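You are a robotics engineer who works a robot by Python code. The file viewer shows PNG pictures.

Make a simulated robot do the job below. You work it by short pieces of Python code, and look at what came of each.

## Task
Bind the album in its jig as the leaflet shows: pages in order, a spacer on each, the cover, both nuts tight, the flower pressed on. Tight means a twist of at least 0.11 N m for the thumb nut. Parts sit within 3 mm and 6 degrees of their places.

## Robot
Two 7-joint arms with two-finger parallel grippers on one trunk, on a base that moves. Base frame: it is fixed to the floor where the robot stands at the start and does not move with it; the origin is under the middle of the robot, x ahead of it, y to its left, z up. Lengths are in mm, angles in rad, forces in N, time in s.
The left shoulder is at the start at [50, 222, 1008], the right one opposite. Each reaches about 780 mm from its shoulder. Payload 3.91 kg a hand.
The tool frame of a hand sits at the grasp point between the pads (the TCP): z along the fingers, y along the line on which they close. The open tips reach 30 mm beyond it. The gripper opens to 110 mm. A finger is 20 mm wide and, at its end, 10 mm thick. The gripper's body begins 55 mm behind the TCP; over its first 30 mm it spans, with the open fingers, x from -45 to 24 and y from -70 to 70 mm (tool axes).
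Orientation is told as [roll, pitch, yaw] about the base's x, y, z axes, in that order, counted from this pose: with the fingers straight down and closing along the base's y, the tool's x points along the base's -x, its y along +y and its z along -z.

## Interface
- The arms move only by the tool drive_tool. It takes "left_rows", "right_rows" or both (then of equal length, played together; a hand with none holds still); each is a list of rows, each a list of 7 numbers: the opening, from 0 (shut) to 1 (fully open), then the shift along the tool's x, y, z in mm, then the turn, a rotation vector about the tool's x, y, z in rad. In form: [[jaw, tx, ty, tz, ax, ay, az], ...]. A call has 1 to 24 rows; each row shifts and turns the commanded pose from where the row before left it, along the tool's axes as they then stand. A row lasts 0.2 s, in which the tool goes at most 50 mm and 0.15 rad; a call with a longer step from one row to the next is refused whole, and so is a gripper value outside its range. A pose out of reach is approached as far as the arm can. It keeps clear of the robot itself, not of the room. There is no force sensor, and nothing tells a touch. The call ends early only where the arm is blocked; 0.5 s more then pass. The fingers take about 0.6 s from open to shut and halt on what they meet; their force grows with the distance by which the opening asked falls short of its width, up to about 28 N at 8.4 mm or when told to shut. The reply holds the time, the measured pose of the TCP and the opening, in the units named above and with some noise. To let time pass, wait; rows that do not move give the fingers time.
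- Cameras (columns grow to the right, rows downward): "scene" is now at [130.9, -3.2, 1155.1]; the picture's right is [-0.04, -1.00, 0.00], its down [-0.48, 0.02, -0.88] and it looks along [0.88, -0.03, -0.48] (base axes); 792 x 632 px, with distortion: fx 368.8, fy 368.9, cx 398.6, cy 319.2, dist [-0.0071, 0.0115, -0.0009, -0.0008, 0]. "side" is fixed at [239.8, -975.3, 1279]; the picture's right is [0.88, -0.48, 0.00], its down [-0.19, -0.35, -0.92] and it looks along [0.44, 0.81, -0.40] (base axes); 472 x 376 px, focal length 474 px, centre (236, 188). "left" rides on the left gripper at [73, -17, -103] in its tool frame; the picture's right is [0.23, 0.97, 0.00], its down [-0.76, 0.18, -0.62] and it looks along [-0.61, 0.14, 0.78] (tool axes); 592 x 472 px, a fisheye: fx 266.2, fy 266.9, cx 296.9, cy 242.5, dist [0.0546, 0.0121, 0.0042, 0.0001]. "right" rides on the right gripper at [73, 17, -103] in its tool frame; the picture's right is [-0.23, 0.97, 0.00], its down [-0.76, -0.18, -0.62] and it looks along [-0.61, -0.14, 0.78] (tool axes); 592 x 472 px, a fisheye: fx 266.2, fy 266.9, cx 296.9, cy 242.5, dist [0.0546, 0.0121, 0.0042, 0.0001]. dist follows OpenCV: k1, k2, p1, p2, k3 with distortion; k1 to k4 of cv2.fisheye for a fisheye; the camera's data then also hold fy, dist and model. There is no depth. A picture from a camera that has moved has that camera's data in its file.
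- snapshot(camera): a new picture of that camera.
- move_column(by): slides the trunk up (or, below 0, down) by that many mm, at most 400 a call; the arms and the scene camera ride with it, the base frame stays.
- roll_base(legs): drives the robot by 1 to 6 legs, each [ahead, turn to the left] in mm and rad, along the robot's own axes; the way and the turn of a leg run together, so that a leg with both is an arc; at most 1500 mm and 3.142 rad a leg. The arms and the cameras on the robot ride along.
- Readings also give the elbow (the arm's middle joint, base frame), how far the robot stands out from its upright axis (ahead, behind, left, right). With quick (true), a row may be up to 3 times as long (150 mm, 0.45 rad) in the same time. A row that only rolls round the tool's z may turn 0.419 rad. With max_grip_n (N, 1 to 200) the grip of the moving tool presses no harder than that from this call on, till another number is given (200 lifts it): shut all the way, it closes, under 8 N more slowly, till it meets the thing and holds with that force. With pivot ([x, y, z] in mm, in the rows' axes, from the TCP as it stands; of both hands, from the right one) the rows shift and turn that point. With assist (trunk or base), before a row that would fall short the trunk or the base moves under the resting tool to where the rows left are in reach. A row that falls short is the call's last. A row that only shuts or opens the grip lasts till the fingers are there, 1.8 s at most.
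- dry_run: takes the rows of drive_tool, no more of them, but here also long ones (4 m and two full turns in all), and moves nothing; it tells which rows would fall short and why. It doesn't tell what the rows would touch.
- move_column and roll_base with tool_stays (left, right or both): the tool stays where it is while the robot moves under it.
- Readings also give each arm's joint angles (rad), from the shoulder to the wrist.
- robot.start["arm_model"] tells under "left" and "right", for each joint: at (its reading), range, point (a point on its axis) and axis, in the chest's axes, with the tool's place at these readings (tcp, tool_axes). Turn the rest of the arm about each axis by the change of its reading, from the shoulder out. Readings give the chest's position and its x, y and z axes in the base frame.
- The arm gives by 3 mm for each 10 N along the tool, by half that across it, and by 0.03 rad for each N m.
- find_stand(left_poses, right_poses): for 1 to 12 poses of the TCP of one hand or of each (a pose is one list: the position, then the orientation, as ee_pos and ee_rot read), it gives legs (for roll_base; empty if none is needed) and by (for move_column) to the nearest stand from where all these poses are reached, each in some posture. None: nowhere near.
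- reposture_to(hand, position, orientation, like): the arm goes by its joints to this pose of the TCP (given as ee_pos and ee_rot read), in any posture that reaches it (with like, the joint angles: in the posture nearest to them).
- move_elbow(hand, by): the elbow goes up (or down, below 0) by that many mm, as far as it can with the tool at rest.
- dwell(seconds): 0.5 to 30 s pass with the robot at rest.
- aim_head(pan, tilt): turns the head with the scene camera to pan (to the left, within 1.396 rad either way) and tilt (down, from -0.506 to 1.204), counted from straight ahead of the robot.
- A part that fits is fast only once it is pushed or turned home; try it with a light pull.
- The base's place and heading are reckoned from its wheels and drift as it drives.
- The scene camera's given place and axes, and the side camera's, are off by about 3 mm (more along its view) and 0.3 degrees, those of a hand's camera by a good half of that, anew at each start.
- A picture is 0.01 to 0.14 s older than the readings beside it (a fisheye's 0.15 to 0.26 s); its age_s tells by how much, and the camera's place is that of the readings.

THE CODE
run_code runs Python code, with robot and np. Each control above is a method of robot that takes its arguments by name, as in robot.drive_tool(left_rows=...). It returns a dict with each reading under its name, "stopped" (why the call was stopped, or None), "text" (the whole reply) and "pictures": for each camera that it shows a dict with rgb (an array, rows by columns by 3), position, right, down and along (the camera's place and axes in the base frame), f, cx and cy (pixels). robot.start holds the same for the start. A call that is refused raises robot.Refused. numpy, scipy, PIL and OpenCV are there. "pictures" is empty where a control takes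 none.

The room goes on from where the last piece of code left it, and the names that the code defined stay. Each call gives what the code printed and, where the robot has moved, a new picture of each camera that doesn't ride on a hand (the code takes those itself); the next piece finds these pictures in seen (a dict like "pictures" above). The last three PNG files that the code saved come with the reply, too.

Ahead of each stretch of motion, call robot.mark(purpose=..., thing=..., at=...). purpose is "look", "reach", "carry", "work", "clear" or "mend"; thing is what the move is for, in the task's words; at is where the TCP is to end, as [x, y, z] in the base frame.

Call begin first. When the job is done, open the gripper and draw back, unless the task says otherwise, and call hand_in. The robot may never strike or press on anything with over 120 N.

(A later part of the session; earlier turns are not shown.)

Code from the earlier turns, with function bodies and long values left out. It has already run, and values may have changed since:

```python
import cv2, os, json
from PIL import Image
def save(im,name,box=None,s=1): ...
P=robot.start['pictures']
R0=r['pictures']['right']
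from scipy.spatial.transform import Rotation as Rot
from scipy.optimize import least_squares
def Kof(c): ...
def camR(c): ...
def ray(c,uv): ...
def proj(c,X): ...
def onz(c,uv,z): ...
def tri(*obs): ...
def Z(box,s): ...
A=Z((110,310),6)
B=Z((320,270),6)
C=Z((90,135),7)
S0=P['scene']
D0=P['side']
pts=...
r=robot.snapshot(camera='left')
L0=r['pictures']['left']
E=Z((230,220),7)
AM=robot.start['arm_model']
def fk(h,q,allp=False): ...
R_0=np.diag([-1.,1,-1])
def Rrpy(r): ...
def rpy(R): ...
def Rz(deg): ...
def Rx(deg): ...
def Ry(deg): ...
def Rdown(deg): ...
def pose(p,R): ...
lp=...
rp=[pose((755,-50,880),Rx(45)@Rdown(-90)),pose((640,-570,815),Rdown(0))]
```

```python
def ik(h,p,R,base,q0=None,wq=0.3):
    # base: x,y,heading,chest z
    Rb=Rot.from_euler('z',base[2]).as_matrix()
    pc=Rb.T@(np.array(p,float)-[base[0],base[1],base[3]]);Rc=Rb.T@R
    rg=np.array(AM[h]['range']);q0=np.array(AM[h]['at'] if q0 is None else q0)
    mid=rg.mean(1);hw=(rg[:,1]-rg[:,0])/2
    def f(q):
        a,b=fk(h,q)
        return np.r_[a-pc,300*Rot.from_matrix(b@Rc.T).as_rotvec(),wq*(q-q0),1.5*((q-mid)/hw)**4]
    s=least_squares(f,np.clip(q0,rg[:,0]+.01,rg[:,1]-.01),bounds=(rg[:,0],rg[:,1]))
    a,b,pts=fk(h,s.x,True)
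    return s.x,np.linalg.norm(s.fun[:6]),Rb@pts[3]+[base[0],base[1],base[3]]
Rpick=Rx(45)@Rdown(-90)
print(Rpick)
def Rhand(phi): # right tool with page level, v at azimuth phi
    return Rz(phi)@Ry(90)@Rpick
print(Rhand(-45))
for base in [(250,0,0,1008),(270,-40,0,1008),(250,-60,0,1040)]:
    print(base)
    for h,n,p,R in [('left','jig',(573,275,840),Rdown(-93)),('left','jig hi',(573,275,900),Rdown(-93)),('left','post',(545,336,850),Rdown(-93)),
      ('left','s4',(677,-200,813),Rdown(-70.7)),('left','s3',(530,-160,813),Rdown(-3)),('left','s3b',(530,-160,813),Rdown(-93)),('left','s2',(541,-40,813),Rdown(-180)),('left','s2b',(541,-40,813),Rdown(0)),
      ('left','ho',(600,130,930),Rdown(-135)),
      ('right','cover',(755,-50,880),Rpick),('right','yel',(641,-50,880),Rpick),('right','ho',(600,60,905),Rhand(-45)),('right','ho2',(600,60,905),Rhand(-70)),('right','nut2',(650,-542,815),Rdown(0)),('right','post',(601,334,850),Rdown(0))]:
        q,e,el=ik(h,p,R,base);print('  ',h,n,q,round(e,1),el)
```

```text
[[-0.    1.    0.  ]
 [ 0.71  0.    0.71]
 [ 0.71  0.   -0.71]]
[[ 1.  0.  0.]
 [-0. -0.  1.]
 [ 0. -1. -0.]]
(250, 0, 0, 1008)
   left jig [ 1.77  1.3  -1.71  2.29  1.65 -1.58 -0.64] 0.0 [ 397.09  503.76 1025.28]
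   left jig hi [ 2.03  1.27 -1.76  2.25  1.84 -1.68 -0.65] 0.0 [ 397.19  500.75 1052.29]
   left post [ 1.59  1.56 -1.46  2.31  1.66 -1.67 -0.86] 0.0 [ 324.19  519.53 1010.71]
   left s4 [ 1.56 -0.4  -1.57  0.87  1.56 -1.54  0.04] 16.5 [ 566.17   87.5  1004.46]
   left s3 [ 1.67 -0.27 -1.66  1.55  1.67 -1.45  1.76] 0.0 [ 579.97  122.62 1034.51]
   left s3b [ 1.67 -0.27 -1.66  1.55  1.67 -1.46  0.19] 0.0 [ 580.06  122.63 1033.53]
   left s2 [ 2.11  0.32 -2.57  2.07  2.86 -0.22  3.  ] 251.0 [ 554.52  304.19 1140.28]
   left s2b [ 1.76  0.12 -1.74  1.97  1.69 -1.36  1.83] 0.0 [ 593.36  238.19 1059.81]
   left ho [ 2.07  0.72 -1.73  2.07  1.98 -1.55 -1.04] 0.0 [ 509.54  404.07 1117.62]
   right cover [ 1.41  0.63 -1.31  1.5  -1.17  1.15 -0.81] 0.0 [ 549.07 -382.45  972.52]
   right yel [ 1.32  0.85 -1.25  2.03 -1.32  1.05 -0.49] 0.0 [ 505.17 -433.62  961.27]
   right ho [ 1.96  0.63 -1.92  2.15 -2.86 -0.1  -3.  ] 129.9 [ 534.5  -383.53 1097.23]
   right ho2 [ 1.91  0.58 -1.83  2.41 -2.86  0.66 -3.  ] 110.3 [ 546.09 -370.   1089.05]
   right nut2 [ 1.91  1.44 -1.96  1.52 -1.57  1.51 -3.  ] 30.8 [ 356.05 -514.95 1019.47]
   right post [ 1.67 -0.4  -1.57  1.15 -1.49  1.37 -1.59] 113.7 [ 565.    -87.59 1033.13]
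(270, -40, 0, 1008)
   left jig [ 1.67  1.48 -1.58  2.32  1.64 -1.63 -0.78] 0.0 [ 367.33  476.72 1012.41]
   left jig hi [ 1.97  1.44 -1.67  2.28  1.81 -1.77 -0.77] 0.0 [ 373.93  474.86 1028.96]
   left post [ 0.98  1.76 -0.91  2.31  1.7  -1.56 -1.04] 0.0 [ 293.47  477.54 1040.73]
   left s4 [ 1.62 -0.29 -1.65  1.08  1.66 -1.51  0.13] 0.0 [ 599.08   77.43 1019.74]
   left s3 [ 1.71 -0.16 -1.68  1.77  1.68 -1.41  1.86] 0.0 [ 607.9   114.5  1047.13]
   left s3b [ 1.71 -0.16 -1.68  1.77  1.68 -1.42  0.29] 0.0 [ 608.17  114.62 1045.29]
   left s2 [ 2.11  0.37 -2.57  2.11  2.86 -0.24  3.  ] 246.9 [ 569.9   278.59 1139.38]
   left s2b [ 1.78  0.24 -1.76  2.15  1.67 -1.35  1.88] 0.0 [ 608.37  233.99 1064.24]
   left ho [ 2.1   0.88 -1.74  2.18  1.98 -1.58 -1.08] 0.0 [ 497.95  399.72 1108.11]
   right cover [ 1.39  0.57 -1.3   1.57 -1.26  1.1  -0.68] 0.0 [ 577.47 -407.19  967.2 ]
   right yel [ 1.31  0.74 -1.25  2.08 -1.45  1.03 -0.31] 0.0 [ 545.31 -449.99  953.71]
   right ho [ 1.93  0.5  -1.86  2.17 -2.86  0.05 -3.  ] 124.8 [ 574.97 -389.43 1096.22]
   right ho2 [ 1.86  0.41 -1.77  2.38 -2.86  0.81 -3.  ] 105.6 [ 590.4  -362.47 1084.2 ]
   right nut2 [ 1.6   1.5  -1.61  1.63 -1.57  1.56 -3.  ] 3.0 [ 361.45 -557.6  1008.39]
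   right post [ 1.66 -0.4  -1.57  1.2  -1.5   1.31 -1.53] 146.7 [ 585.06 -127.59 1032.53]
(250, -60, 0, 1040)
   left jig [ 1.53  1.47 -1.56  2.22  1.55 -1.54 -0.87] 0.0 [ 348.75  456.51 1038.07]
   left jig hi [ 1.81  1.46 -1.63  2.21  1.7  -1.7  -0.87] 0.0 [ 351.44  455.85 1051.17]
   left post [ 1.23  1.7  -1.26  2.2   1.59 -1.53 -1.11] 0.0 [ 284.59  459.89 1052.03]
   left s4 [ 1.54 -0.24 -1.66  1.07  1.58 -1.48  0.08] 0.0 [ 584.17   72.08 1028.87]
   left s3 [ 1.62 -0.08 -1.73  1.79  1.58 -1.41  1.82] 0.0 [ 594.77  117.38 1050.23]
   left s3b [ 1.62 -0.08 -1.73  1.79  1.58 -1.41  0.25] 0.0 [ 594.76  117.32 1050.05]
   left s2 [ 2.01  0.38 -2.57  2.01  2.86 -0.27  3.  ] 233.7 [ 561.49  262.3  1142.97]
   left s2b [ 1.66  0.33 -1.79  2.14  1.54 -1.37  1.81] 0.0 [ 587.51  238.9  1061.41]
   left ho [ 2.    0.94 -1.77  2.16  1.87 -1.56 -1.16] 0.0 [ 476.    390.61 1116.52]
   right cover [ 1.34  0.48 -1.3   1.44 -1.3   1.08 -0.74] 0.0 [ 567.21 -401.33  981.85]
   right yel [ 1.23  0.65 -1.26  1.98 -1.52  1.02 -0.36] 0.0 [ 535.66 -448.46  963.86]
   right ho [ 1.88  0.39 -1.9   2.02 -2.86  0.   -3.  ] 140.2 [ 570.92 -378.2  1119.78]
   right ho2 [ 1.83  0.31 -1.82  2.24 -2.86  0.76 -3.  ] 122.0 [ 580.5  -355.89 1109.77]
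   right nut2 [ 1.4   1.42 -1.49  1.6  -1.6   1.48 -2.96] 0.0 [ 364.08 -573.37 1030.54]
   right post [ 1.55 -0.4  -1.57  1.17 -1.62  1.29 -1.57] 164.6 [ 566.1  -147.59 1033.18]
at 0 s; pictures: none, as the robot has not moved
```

```python
from scipy.spatial.transform import Slerp
def ikpath(h,wps,base,q0,n=8):
    q=np.array(q0);out=[]
    Rb=Rot.from_euler('z',base[2]).as_matrix()
    a,b=fk(h,q);p0=Rb@a+[base[0],base[1],base[3]];R0=Rb@b
    for name,p,R in wps:
        sl=Slerp([0,1],Rot.from_matrix([R0,R]));em=0
        for t in np.linspace(0,1,n+1)[1:]:
            q,e,el=ik(h,p0+(np.array(p)-p0)*t,sl(t).as_matrix(),base,q,wq=0.6);em=max(em,e)
        print('  ',h,name,q,round(em,1),el.round(0));p0=np.array(p,float);R0=R
    return q
base=(207,82,0.37,1008)
for beta,yaw in [(45,0),(60,0),(60,-20),(90,-30)]:
    print(beta,yaw)
    Q=Rz(yaw)@Ry(beta)
    c=np.array([590,130,960.]) # page centre
    pr=c+Q@np.array([0,-55,38.]);
    ikpath('right',[('pick',(700,-50,880),Rpick),('up',(700,-50,960),Rpick),('ho',pr,Q@Rpick)],base,AM['right']['at'],5)
    Rl=Q@Ry(-90)@Rdown(-90)
    ikpath('left',[('ho',c-25*Rl[:,2],Rl),('jig',(573,280,840),Rdown(-93))],base,AM['left']['at'],5)
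ikpath('right',[('s2',(541,-40,813),Rdown(0)),('post',(573,335,870),Rdown(-93)),('s3',(530,-160,813),Rdown(-93)),('s4',(677,-200,813),Rdown(-161)),('post',(573,335,870),Rdown(-93)),('nut2',(650,-542,815),Rdown(-90)),('post n',(545,336,860),Rdown(-30)),('post f',(601,334,860),Rdown(-30))],base,AM['right']['at'],5)
```

```text
45 0
   right pick [ 1.51  1.5  -1.48  1.9  -0.95  1.08 -0.96] 0.0 [ 478. -368. 1007.]
   right up [ 1.51  1.46 -1.22  1.85 -0.94  1.29 -0.8 ] 0.0 [ 488. -362. 1012.]
   right ho [ 1.6   1.13 -1.36  1.83 -0.57  1.3  -0.17] 0.0 [ 563. -298. 1016.]
   left ho [ 2.18  0.11 -1.64  2.06  1.31 -1.32  0.13] 0.0 [ 397.  408. 1178.]
   left jig [ 1.79  0.42 -1.76  1.77  1.75 -1.43 -0.67] 0.0 [ 392.  502. 1066.]
60 0
   right pick [ 1.51  1.5  -1.48  1.9  -0.95  1.08 -0.96] 0.0 [ 478. -368. 1007.]
   right up [ 1.51  1.46 -1.22  1.85 -0.94  1.29 -0.8 ] 0.0 [ 488. -362. 1012.]
   right ho [ 1.53  1.09 -1.39  1.73 -0.4   1.35 -0.15] 0.0 [ 570. -290. 1005.]
   left ho [ 2.16  0.1  -1.6   1.86  1.62 -1.34 -0.13] 0.0 [ 401.  406. 1174.]
   left jig [ 1.8   0.42 -1.77  1.77  1.75 -1.43 -0.67] 0.0 [ 392.  502. 1067.]
60 -20
   right pick [ 1.51  1.5  -1.48  1.9  -0.95  1.08 -0.96] 0.0 [ 478. -368. 1007.]
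   right up [ 1.51  1.46 -1.22  1.85 -0.94  1.29 -0.8 ] 0.0 [ 488. -362. 1012.]
   right ho [ 1.39  1.34 -1.24  2.07 -0.53  0.98  0.09] 0.0 [ 517. -342.  999.]
   left ho [ 2.06  0.21 -1.54  1.9   1.61 -1.26 -0.52] 0.0 [ 401.  442. 1146.]
   left jig [ 1.8   0.42 -1.77  1.77  1.75 -1.43 -0.67] 0.0 [ 392.  502. 1067.]
90 -30
   right pick [ 1.51  1.5  -1.48  1.9  -0.95  1.08 -0.96] 0.0 [ 478. -368. 1007.]
   right up [ 1.51  1.46 -1.22  1.85 -0.94  1.29 -0.8 ] 0.0 [ 488. -362. 1012.]
   right ho [ 1.12  1.45 -1.27  2.15 -0.03  0.77 -0.13] 0.0 [ 489. -361.  989.]
   left ho [ 2.1  -0.05 -1.63  1.35  2.1  -1.6  -1.07] 0.0 [ 426.  367. 1156.]
   left jig [ 1.81  0.41 -1.78  1.77  1.76 -1.42 -0.67] 0.0 [ 392.  501. 1070.]
   right s2 [ 1.7   1.27 -1.74  2.51 -1.58  1.52 -1.53] 1.3 [ 534. -328. 1019.]
   right post [ 1.83 -0.12 -1.74  1.21 -1.26  1.48  0.14] 0.0 [ 579.   47. 1080.]
   right s3 [ 1.19  1.86 -1.27  2.51 -1.54  1.45 -0.49] 13.6 [ 382. -400. 1038.]
   right s4 [ 0.35  1.65 -0.42  1.98 -1.53  1.48  0.41] 0.0 [ 453. -380. 1028.]
   right post [ 1.82 -0.12 -1.73  1.21 -1.27  1.49  0.14] 0.0 [ 580.   47. 1077.]
   right nut2 [ 1.01  1.8  -1.28  0.96 -1.32  1.43 -2.04] 0.0 [ 404. -395. 1039.]
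   right post n [ 1.79 -0.13 -1.7   1.29 -1.31  1.48 -0.86] 0.0 [ 580.   50. 1070.]
   right post f [ 1.78 -0.11 -1.74  1.12 -1.3   1.49 -1.04] 0.0 [ 583.   46. 1067.]
at 0 s; pictures: none, as the robot has not moved
```

```python
base=(164,75,0.43,1040)
ikpath('right',[('pick',(757,-50,880),Rpick),('s2',(541,-40,813),Rdown(0)),('post',(573,335,870),Rdown(-93)),('s3',(530,-160,813),Rdown(-93)),('s4',(677,-200,813),Rdown(-161)),('post',(573,335,870),Rdown(-93)),('nut2',(650,-542,815),Rdown(-90)),('post n',(545,336,860),Rdown(-30)),('post f',(601,334,860),Rdown(-30))],base,AM['right']['at'],4)
Q=Ry(60);Rl=Q@Ry(-90)@Rdown(-90)
ikpath('left',[('ho',np.array([560,140,960.])-25*Rl[:,2],Rl),('jig',(573,280,840),Rdown(-93)),('s1',(525,130,813),Rdown(-15)),('post',(573,335,870),Rdown(-93)),('flower',(643,138,815),Rdown(-90))],base,AM['left']['at'],4)
for i in range(4):
    r=robot.snapshot(camera='left');c=r['pictures']['left'];print(c['position'],c['along']*1000,c['age_s'],r['taken'])
print(r['text'])
```

```text
right pick [ 1.45  1.32 -1.5   1.46 -0.88  1.14 -1.18] 0.0 [ 505. -325. 1030.]
   right s2 [ 1.42  1.32 -1.57  2.4  -1.7   1.5  -1.63] 0.0 [ 504. -325. 1026.]
   right post [ 1.73 -0.05 -1.75  1.12 -1.35  1.48  0.05] 0.0 [ 554.   48. 1083.]
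   right s3 [ 1.32  1.84 -1.53  2.45 -1.68  1.39 -0.47] 0.0 [ 372. -396. 1056.]
   right s4 [ 1.    1.57 -1.12  1.83 -1.6   1.45  0.36] 0.0 [ 445. -368. 1037.]
   right post [ 1.72 -0.05 -1.73  1.12 -1.37  1.49  0.06] 0.0 [ 555.   47. 1080.]
   right nut2 [ 1.17  1.69 -1.47  0.76 -1.32  1.4  -2.09] 0.0 [ 413. -383. 1048.]
   right post n [ 1.69 -0.05 -1.7   1.21 -1.42  1.49 -0.94] 0.0 [ 555.   48. 1071.]
   right post f [ 1.69 -0.06 -1.74  1.01 -1.38  1.48 -1.14] 0.0 [ 554.   50. 1071.]
   left ho [ 2.07  0.07 -1.64  1.84  1.53 -1.29 -0.17] 0.0 [ 355.  409. 1182.]
   left jig [ 1.68  0.25 -1.75  1.5   1.69 -1.43 -0.83] 0.0 [ 359.  470. 1069.]
   left s1 [ 1.61 -0.06 -1.73  1.57  1.61 -1.41  0.93] 0.0 [ 401.  387. 1048.]
   left post [ 1.74  0.37 -1.75  1.49  1.74 -1.47 -0.96] 0.0 [ 335.  496. 1085.]
   left flower [ 1.53 -0.31 -1.65  0.84  1.58 -1.5  -0.85] 0.0 [ 414.  313. 1026.]
[ 351.5  174.1 1171. ] [ 606.8  142.1 -782. ] 0.233 
[ 351.5  174.1 1171. ] [ 606.8  142.1 -782. ] 0.233 
[ 351.5  174.1 1171. ] [ 606.8  142.1 -782. ] 0.233 
[ 351.5  174.1 1171. ] [ 606.8  142.1 -782. ] 0.233 
taken
at 0 s; pictures: none, as the robot has not moved
```

```python
ST={}
def upd(r):
    for k,v in r.items():
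        if k not in('pictures','text'): ST[k]=v
    if r.get('stopped'): print('STOPPED',r['stopped'])
    return r
robot.mark(purpose='reach',thing='green page',at=[508,44,994])
r=upd(robot.roll_base(legs=[[60,0.43],[120,0]]));print(r['text'])
robot.mark(purpose='look',thing='album parts',at=[508,44,994])
r=upd(robot.aim_head(pan=-0.45,tilt=0.8));print(r['text'])
```

```text
time: 2.7
left_ee_pos: [472.3, 416.6, 1067.5]
left_ee_rot: [0.001, 0.0, 0.436]
left_opening: 110.0
left_joint angles: [2.119, 0.677, -1.51, 1.524, 2.007, -1.979, 0.953]
left_elbow: [235.8, 530.6, 1135.7]
right_ee_pos: [508.8, 47.2, 994.4]
right_ee_rot: [-0.001, 0.0, 0.434]
right_opening: 110.1
right_joint angles: [1.728, 0.764, -1.052, 2.152, -1.094, 2.011, -1.616]
right_elbow: [589.4, -195.4, 1054.1]
trunk travel left (down, up): [-250.0, 232.0]
robot x, y, heading: [170.1, 65.8, 0.438]
stands out: [472.0, 293.0, 458.0, 485.0]
chest position: [168.9, 64.6, 1008.5]
chest axes: [[0.907, 0.4212, -0.0002], [-0.4212, 0.907, 0.0], [0.0002, 0.0001, 1.0]]
head pan, tilt: [-0.035, 0.503]
time: 4.0
left_ee_pos: [472.7, 416.9, 1067.6]
left_ee_rot: [0.001, 0.0, 0.436]
left_opening: 110.0
left_joint angles: [2.119, 0.679, -1.51, 1.524, 2.005, -1.977, 0.953]
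left_elbow: [237.8, 529.6, 1138.6]
right_ee_pos: [509.3, 47.4, 994.5]
right_ee_rot: [-0.001, 0.0, 0.434]
right_opening: 110.1
right_joint angles: [1.728, 0.764, -1.052, 2.152, -1.094, 2.011, -1.616]
right_elbow: [588.6, -197.9, 1054.0]
trunk travel left (down, up): [-250.0, 232.0]
robot x, y, heading: [167.2, 61.9, 0.435]
stands out: [472.0, 293.0, 458.0, 485.0]
chest position: [169.3, 64.8, 1008.5]
chest axes: [[0.907, 0.4212, 0.0], [-0.4212, 0.907, 0.0], [0.0, 0.0, 1.0]]
head pan, tilt: [-0.452, 0.799]
at 4 s; pictures: scene, side
```

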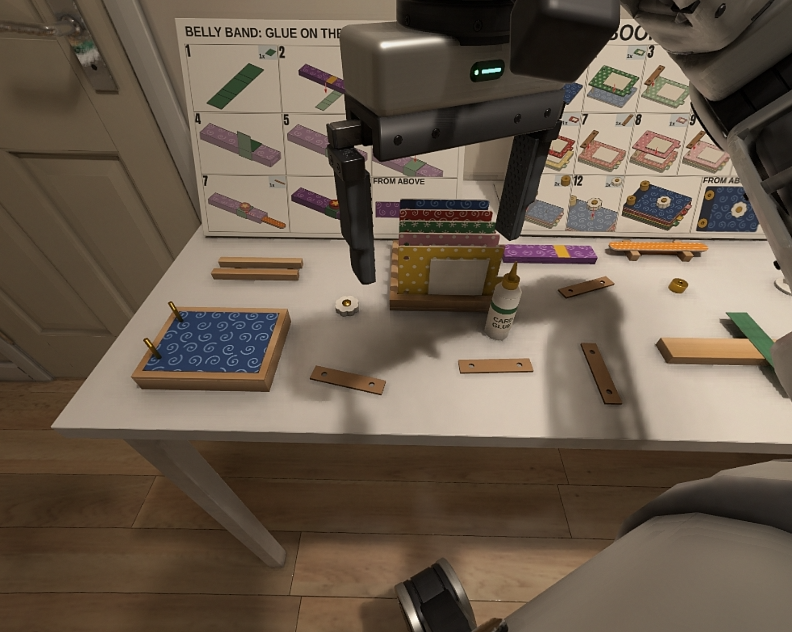

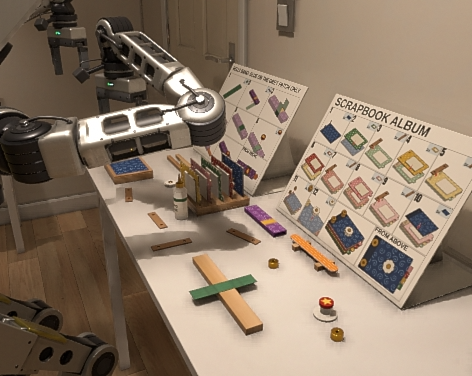

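```python
S1=seen['scene'];D1=seen['side']
print({a:b for a,b in S1.items() if a!='rgb'})
def snap(c): return robot.snapshot(camera=c)['pictures'][c]
R1=snap('right');L1=snap('left')
save(S1['rgb'],'a.png',(120,280,400,410),5)
save(S1['rgb'],'b.png',(380,180,640,410),5)
save(np.hstack([R1['rgb'],L1['rgb']]),'c.png',None,1.5)
```

```text
{'position': array([ 285.3,   80.5, 1129.4]), 'right': array([-0.02, -1.  ,  0.  ]), 'down': array([-0.72,  0.01, -0.7 ]), 'along': array([ 0.7 , -0.01, -0.72]), 'f': 368.8, 'cx': 398.6, 'cy': 319.2, 'fy': 368.9, 'dist': array([-0.01,  0.01, -0.  , -0.  ,  0.  ]), 'model': 'radial', 'age_s': 0.037}
at 4 s; pictures: a.png, b.png, c.png
```

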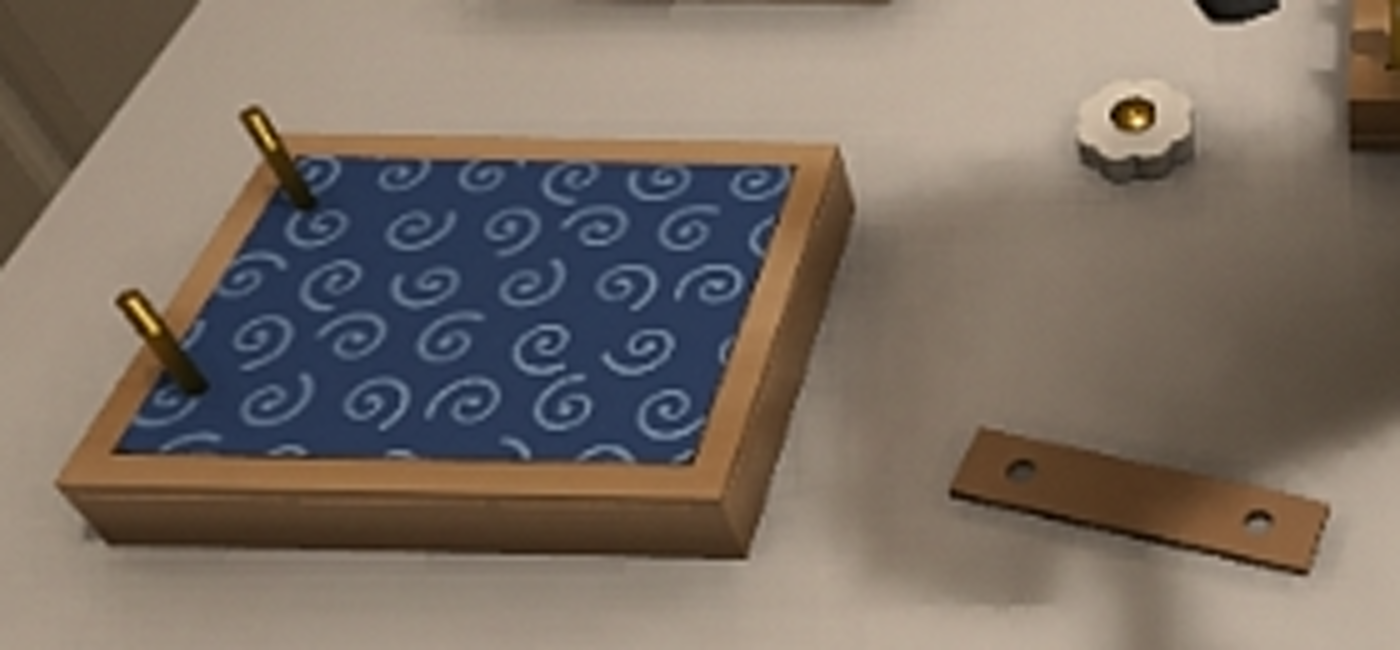

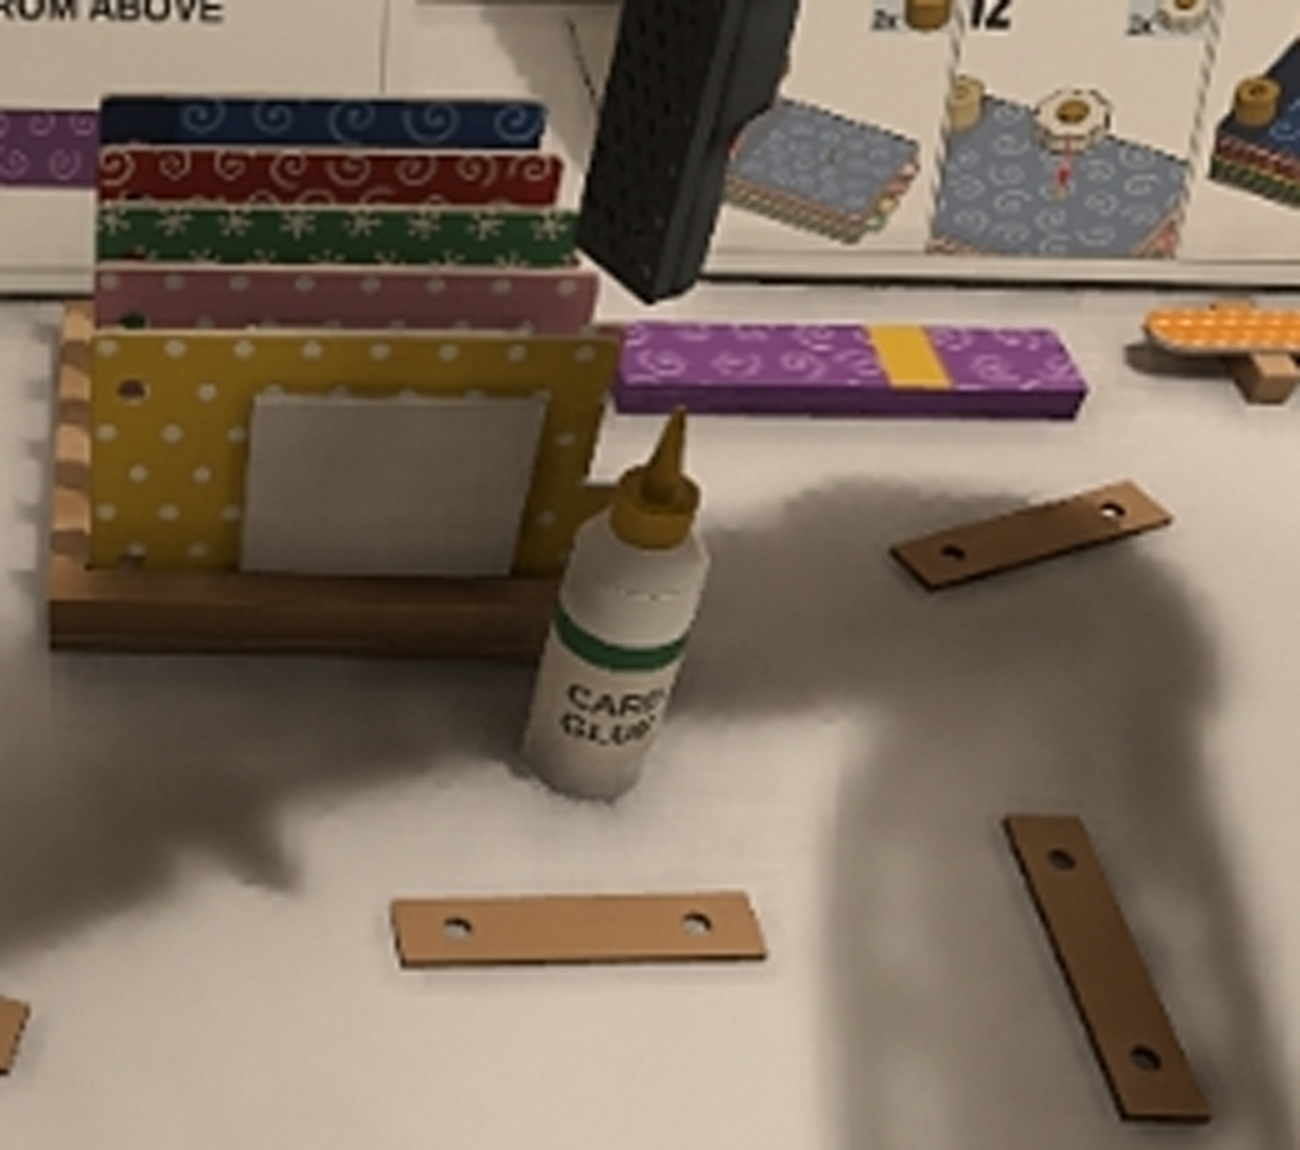

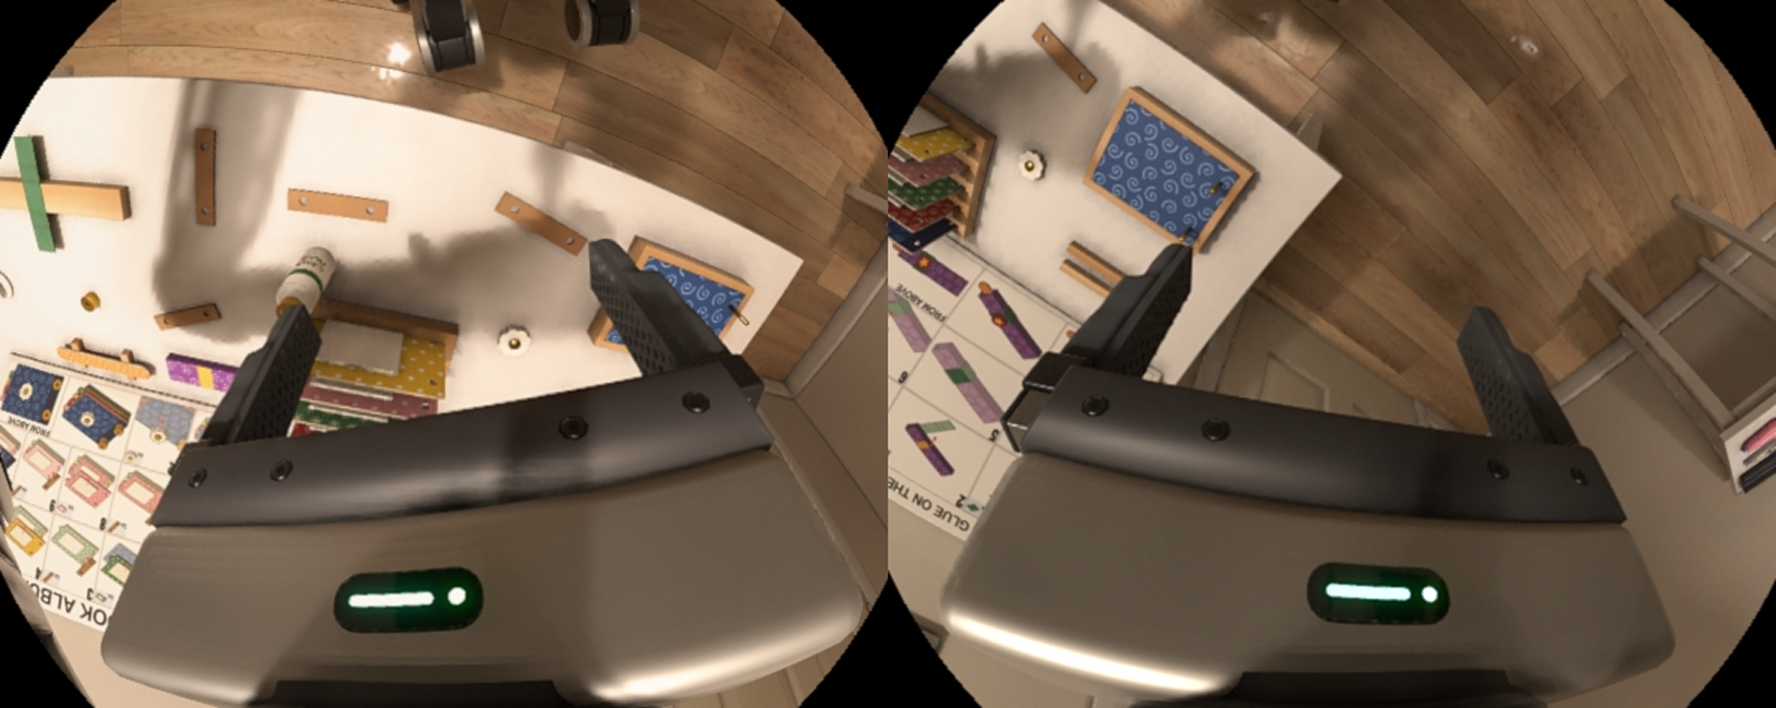

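```python
A1=Z((120,280),5);B1=Z((380,180),5)
p1={'post_near_top':A1(128,297),'post_far_top':A1(251,111),'post_near_base':A1(197,386),'post_far_base':A1(306,204),'jig NL':A1(57,485),'jig NR':A1(722,500),'jig FR':A1(837,146),'jig NR bot':A1(747,557),
'back NL':A1(111,453),'back NR':A1(692,463),'back FR':A1(797,167),'flower':A1(1134,113),'s1 hL':A1(1021,470),'s1 hR':A1(1258,521),
's2 hL':B1(458,927),'s2 hR':B1(696,923),'s3 hF':B1(1061,859),'s3 hN':B1(1145,1058),'s4 hL':B1(953,553),'s4 hR':B1(1112,511),
'yel TL':B1(93,331),'yel TR':B1(618,338),'pink TL':B1(95,267),'pink TR':B1(584,272),'gre TL':B1(97,205),'gre TR':B1(577,211),'red TL':B1(99,147),'red TR':B1(561,155),'cov TL':B1(101,95),'cov TR':B1(546,101),'glue tip':B1(681,407)}
for k,uv in p1.items():
    X,e=tri((S0,pts[k][0]),(D0,pts[k][1]));X2,e2=tri((S1,uv),(D0,pts[k][1]))
    print(k,X,'| S1+D',X2,e2,'| S1 on z',onz(S1,uv,X[2])-X)
Cc=Z((0,0),1.5)
for k,uv in {'s2 hL':(373,209),'s2 hR':(303,201),'s3 hN':(205,146),'s3 hF':(205,209),'s1 hR':(514,209),'s1 hL':(570,243)}.items():
    X,e=tri((S1,p1[k]),(R1,Cc(*uv)));print(k,X,e,onz(R1,Cc(*uv),786))
save(S1['rgb'],'a.png',(520,20,792,245),5)
save(S1['rgb'],'b.png',(300,10,620,300),4)
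```

```text
post_near_top [544.94 336.4  836.95] | S1+D [546.85 344.44 834.06] [0.4, 0.15] | S1 on z [-0.09  5.75  0.  ]
post_far_top [600.81 333.76 837.  ] | S1+D [603.23 341.61 834.33] [0.92, 0.36] | S1 on z [1.09 6.28 0.  ]
post_near_base [544.47 336.62 807.58] | S1+D [546.06 342.83 805.66] [0.11, 0.04] | S1 on z [-0.11  4.59  0.  ]
post_far_base [600.02 333.27 808.41] | S1+D [602.16 340.49 806.34] [0.34, 0.14] | S1 on z [-0.46  5.28  0.  ]
jig NL [521.08 356.64 804.3 ] | S1+D [522.56 364.65 800.88] [0.31, 0.11] | S1 on z [-0.59  5.24  0.  ]
jig NR [513.68 214.27 805.53] | S1+D [515.   219.75 803.47] [0.08, 0.03] | S1 on z [-0.25  4.58  0.  ]
jig FR [619.05 208.97 806.64] | S1+D [621.43 215.68 804.18] [0.36, 0.16] | S1 on z [0.48 5.86 0.  ]
jig NR bot [514.25 215.14 783.48] | S1+D [515.5  219.95 782.04] [0.64, 0.26] | S1 on z [-0.53  4.05  0.  ]
back NL [530.6  349.55 803.78] | S1+D [532.06 357.81 800.46] [0.32, 0.12] | S1 on z [-1.45  5.26  0.  ]
back NR [522.1  222.56 806.5 ] | S1+D [523.64 227.86 804.84] [0.01, 0.0] | S1 on z [0.34 4.56 0.  ]
back FR [610.96 217.76 807.86] | S1+D [612.93 223.66 805.73] [0.11, 0.05] | S1 on z [-0.    5.01  0.  ]
flower [643.42 138.54 793.77] | S1+D [645.68 144.02 791.65] [0.39, 0.19] | S1 on z [0.75 5.19 0.  ]
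s1 hL [533.25 156.37 786.23] | S1+D [534.99 161.53 784.33] [0.39, 0.17] | S1 on z [0.91 4.79 0.  ]
s1 hR [518.13 102.46 786.07] | S1+D [519.9  106.98 784.51] [0.55, 0.24] | S1 on z [1.42 4.45 0.  ]
s2 hL [541.53 -12.64 786.25] | S1+D [543.68  -8.35 784.86] [0.53, 0.26] | S1 on z [1.86 4.58 0.  ]
s2 hR [541.2  -68.89 786.  ] | S1+D [543.61 -64.24 784.08] [1.08, 0.56] | S1 on z [2.52 5.21 0.  ]
s3 hF [ 557.95 -160.87  786.04] | S1+D [ 560.68 -156.63  784.34] [1.18, 0.68] | S1 on z [3.17 4.91 0.  ]
s3 hN [ 502.16 -157.61  786.31] | S1+D [ 504.63 -153.53  784.66] [1.17, 0.62] | S1 on z [2.89 4.81 0.  ]
s4 hL [ 667.44 -173.37  785.61] | S1+D [ 671.24 -168.48  784.02] [1.29, 0.84] | S1 on z [4.74 5.23 0.  ]
s4 hR [ 686.21 -226.94  786.01] | S1+D [ 690.09 -221.63  783.29] [0.99, 0.68] | S1 on z [2.88 6.89 0.  ]
yel TL [648.3   69.46 876.39] | S1+D [650.9   74.52 875.09] [1.74, 0.81] | S1 on z [4.25 5.24 0.  ]
yel TR [640.74 -53.58 879.23] | S1+D [643.73 -48.22 878.01] [0.81, 0.41] | S1 on z [2.86 5.69 0.  ]
pink TL [674.5   67.67 877.85] | S1+D [677.46  73.63 876.12] [1.31, 0.62] | S1 on z [3.14 6.13 0.  ]
pink TR [668.93 -54.99 880.  ] | S1+D [673.53 -46.33 877.49] [0.24, 0.12] | S1 on z [1.25 9.84 0.  ]
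gre TL [703.17  66.2  877.88] | S1+D [706.53  72.64 876.25] [1.05, 0.51] | S1 on z [3.15 6.59 0.  ]
gre TR [697.13 -56.42 880.25] | S1+D [700.8  -49.85 878.5 ] [0.16, 0.08] | S1 on z [0.42 7.55 0.  ]
red TL [731.28  65.01 878.02] | S1+D [734.85  71.53 876.23] [1.41, 0.7] | S1 on z [4.05 6.72 0.  ]
red TR [725.99 -57.36 879.76] | S1+D [729.46 -51.38 878.08] [0.14, 0.08] | S1 on z [0.13 6.92 0.  ]
cov TL [759.84  63.42 879.15] | S1+D [763.67  70.51 876.89] [0.8, 0.41] | S1 on z [1.79 7.26 0.  ]
cov TR [755.22 -58.23 879.9 ] | S1+D [758.43 -52.83 878.11] [0.06, 0.03] | S1 on z [-0.33  6.38  0.  ]
glue tip [595.28 -53.59 892.8 ] | S1+D [597.85 -48.91 891.86] [1.34, 0.63] | S1 on z [3.64 4.71 0.  ]
s2 hL [534.04  -4.49 798.81] [0.31, 0.3] [538.29  -5.72 786.  ]
s2 hR [537.28 -60.4  794.52] [0.27, 0.25] [540.03 -63.32 786.  ]
s3 hN [ 500.79 -147.17  792.77] [1.1, 0.88] [ 502.29 -149.96  786.  ]
s3 hF [ 552.22 -147.45  796.94] [0.82, 0.68] [ 556.42 -152.99  786.  ]
s1 hR [515.45 104.58 790.46] [1.97, 1.84] [515.72 103.51 786.  ]
s1 hL [532.57 159.41 786.89] [1.52, 1.37] [532.03 158.04 786.  ]
at 4 s; pictures: a.png, b.png
```

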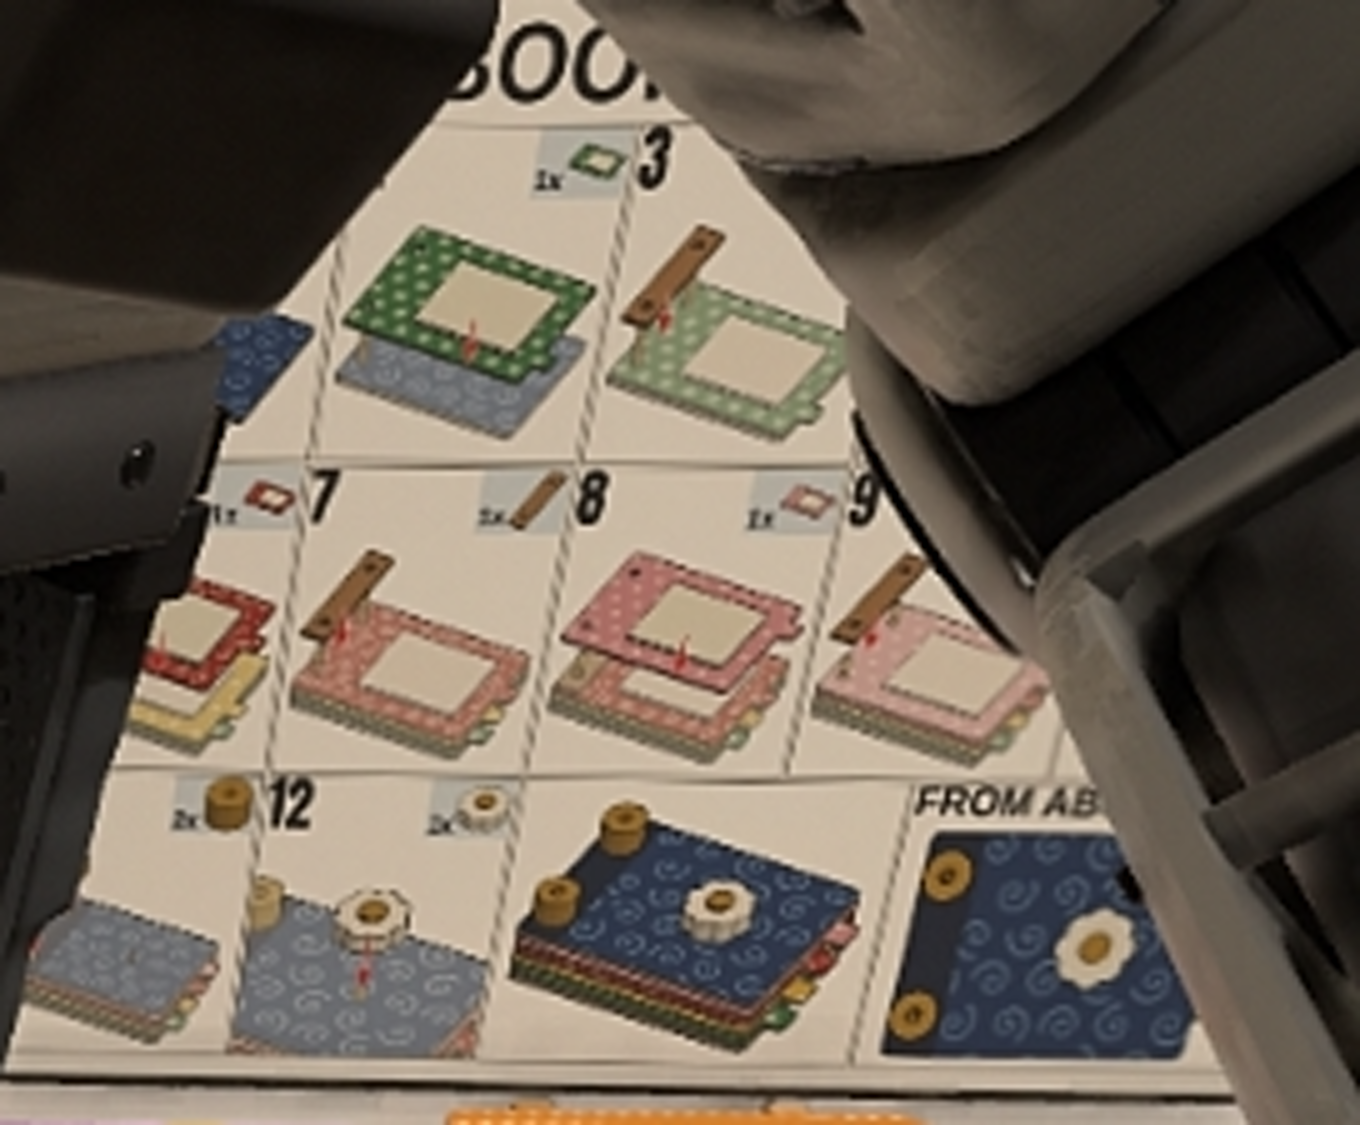

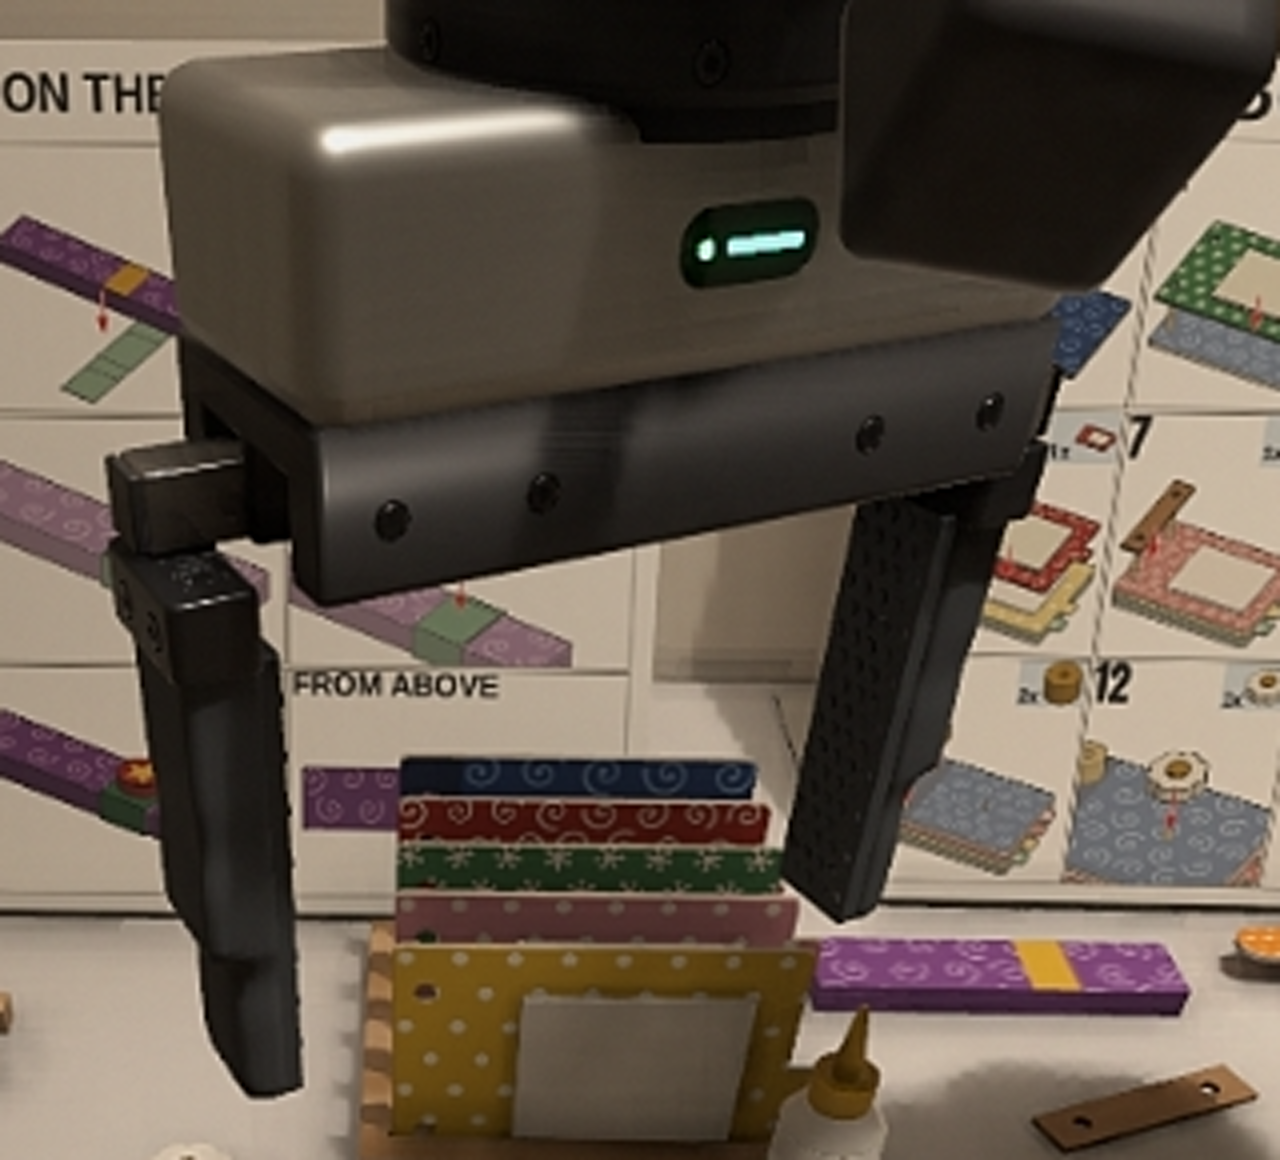

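```python
def meas(h): return np.array(ST[h+'_ee_pos'],float),Rrpy(ST[h+'_ee_rot'])
CMD={h:[*meas(h),1.0] for h in('left','right')}
def W(p=None,R=None,jaw=None,v=40,w=0.13,blend=0): return dict(p=p,R=R,jaw=jaw,v=v,w=w,blend=blend)
def plan(h,wps):
    """dense path through waypoints with rounded corners -> (time in rows, poses)"""
    p,R,j=CMD[h];K=[(np.array(p),R,j)]
    for w_ in wps:
        p=np.array(w_['p'],float) if w_['p'] is not None else p;R=w_['R'] if w_['R'] is not None else R;j=w_['jaw'] if w_['jaw'] is not None else j
        K.append((p,R,j))
    n=len(wps)
    def lerp(a,b,t):
        return (a[0]+(b[0]-a[0])*t,Rot.from_rotvec(Rot.from_matrix(b[1]@a[1].T).as_rotvec()*t).as_matrix()@a[1],a[2]+(b[2]-a[2])*t)
    L=[max(np.linalg.norm(K[i+1][0]-K[i][0]),1e-6) for i in range(n)]
    D=[K[0]];V=[]
    t0=0
    for i in range(n):
        b=wps[i]['blend'] if i<n-1 else 0
        t1=1-min(b/L[i],0.45) if b else 1
        for t in np.linspace(t0,t1,30)[1:]: D.append(lerp(K[i],K[i+1],t));V.append((wps[i]['v'],wps[i]['w']))
        t0=0
        if b:
            t0=min(b/L[i+1],0.45);a=lerp(K[i],K[i+1],t1);c=lerp(K[i+1],K[i+2],t0)
            for t in np.linspace(0,1,20)[1:]:
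                D.append(lerp(lerp(a,K[i+1],t),lerp(K[i+1],c,t),t));V.append(((1-t)*wps[i]['v']+t*wps[i+1]['v'],wps[i]['w']))
    T=[0]
    for i in range(len(V)):
        T.append(T[-1]+max(np.linalg.norm(D[i+1][0]-D[i][0])/V[i][0],Rot.from_matrix(D[i+1][1]@D[i][1].T).magnitude()/V[i][1],abs(D[i+1][2]-D[i][2])/0.35,1e-6))
    T=np.array(T)
    def at(s):
        t=s*T[-1];i=min(np.searchsorted(T,t,'right')-1,len(V)-1)
        return lerp(D[i],D[i+1],(t-T[i])/(T[i+1]-T[i]))
    return T[-1],at
def ease(N):
    w=np.ones(N)
    if N>=3: w[0]=w[-1]=0.45
    if N>=8: w[0]=w[-1]=0.35;w[1]=w[-2]=0.8
    return np.cumsum(w)/w.sum(),w.sum()
def mkrows(left=None,right=None,hold=0):
    pl={h:plan(h,w) for h,w in(('left',left),('right',right)) if w}
    Tm=max(v[0] for v in pl.values());N=1
    while ease(N)[1]<Tm-1e-6:N+=1
    out={};end={}
    for h,(T,at) in pl.items():
        p,R,j=CMD[h];rows=[];seq=[]
        for s in ease(N)[0]:
            p2,R2,j2=at(min(s,1.0))
            rows.append([float(np.clip(j2,0,1))]+[float(x) for x in R.T@(p2-p)]+[float(x) for x in Rot.from_matrix(R.T@R2).as_rotvec()])
            p,R,j=p2,R2,j2;seq.append([p,R,j])
        rows+=[[rows[-1][0],0,0,0,0,0,0]]*hold;seq+=[seq[-1]]*hold
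        out[h+'_rows']=rows;end[h]=seq
    return out,end
def report(hs=('left','right')):
    for h in hs:
        p,R=meas(h)
        print(h,'pos',p,'meas-cmd',p-CMD[h][0],'rot mrad',(1000*Rot.from_matrix(R@CMD[h][1].T).as_rotvec()).round(0),'open',ST[h+'_opening'],'q',ST[h+'_joint angles'],'elb',ST[h+'_elbow'])
    print('t',ST['time'],'chest',ST['chest position'])
def dry(left=None,right=None):
    rows,end=mkrows(left,right);N=len(next(iter(rows.values())));print('rows',N)
    print(robot.dry_run(**{k:v[:24] for k,v in rows.items()})['text'])
def go(left=None,right=None,hold=0,quiet=False,**kw):
    rows,end=mkrows(left,right,hold);N=len(next(iter(rows.values())))
    for a in range(0,N,24):
        r=upd(robot.drive_tool(**{k:v[a:a+24] for k,v in rows.items()},**kw))
        for h in end: CMD[h]=end[h][min(a+24,N)-1]
        if r.get('stopped'):
            print(r['text']);report(list(end));raise RuntimeError('stopped')
    if not quiet: report(list(end))
    return r
# page plane measurements (yellow)
def onplane(c,uv,p0,n):
    d=ray(c,uv);p=np.array(c['position']);return p+d*np.dot(np.array(p0)-p,n)/np.dot(d,n)
nr=Rz(-2.8)@np.array([-1.,0,0])
for k,uv,off in [('TL',(93,335),0),('TR',(618,342),0),('hole',(132,388),0),('hole2',(133,563),0),('matTL',(255,403),3),('matTR',(547,404),3),('matTLb',(256,394),0),('tab',(590,488),0)]:
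    print(k,onplane(S1,B1(*uv),np.array([643.7,-48.2,878])+off*nr,nr))
RP=Rz(-2.8)@Rpick
corner=np.array([699.5,-50,879.])
pre=corner-(12+45)*RP[:,2]
QH=Ry(60);RLH=QH@Ry(-90)@Rdown(-90);RRH=QH@Rpick
CH=np.array([560,170,955.])
lw=CH-75*RLH[:,2]+np.array([0,90,0])
dry(left=[W(lw,RLH)],right=[W(pre+[0,0,25],RP,16/110,blend=25),W(pre)])
print(pre,lw)
```

```text
TL [649.71  74.75 877.23]
TR [643.7  -48.16 878.04]
hole [649.25  65.35 862.17]
hole2 [649.2   64.29 805.83]
matTL [644.81  35.85 860.66]
matTR [641.4  -33.84 862.05]
matTLb [647.79  35.4  861.11]
tab [643.61 -50.02 834.2 ]
rows 19
every row is in reach
[697.53 -90.26 919.31] [ 522.5   260.   1019.95]
at 4 s; pictures: scene, side
```

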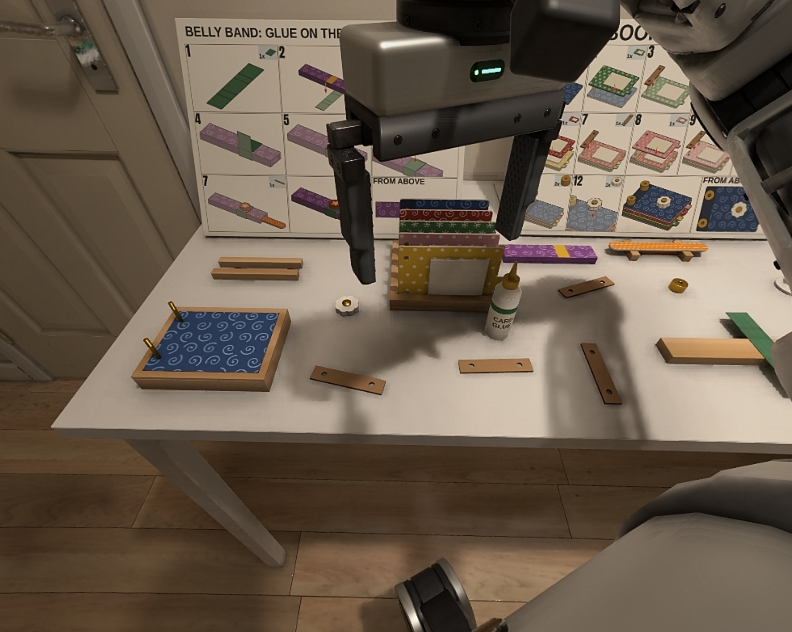

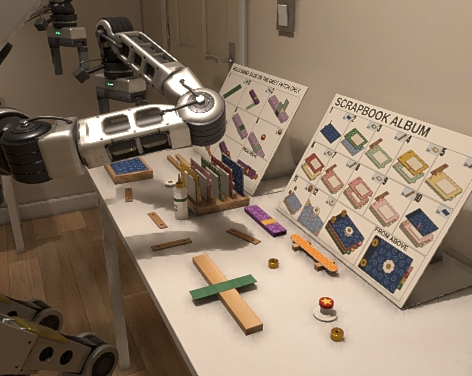

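```python
def mark(purpose,thing,at): robot.mark(purpose=purpose,thing=thing,at=[float(x) for x in at])
mark('reach','green page',corner-12*RP[:,2])
go(left=[W(lw,RLH)],right=[W(pre+[0,0,25],RP,16/110,blend=25),W(pre)])
R2=snap('right');L2=snap('left')
def draw(c,pts,name,box=None,s=3,lines=()):
    im=c['rgb']
    if box is None: box=(0,0,im.shape[1],im.shape[0])
    im=cv2.resize(im[box[1]:box[3],box[0]:box[2]],None,fx=s,fy=s,interpolation=cv2.INTER_CUBIC)
    f=lambda X:((proj(c,np.array(X).reshape(-1,3))-box[:2]+.5)*s-.5)
    if len(pts):
        for u in f(pts): cv2.drawMarker(im,(int(round(u[0])),int(round(u[1]))),(0,255,255),cv2.MARKER_CROSS,9,1)
    for a,b in lines:
        u=f(np.linspace(a,b,12));cv2.polylines(im,[np.round(u).astype(np.int32)],False,(0,255,255),1)
    Image.fromarray(im).save(name)
draw(R2,[corner,(705.5,73,878)],'a.png',None,2)
save(L2['rgb'],'b.png',None,2)
```

```text
left pos [ 521.7  258.8 1020. ] meas-cmd [-0.8  -1.2   0.05] rot mrad [ 2. -0. -2.] open 110.0 q [2.068, 0.511, -1.473, 1.976, 1.646, -1.45, -0.489] elb [279.6, 504.4, 1138.8]
right pos [699.1 -89.6 919. ] meas-cmd [ 1.57  0.66 -0.31] rot mrad [-2.  2.  1.] open 16.1 q [1.447, 1.566, -1.297, 1.763, -0.92, 1.229, -0.953] elb [451.6, -377.1, 1009.1]
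t 8.2 chest [169.2, 64.7, 1008.2]
at 8 s; pictures: scene, side, a.png, b.png
```

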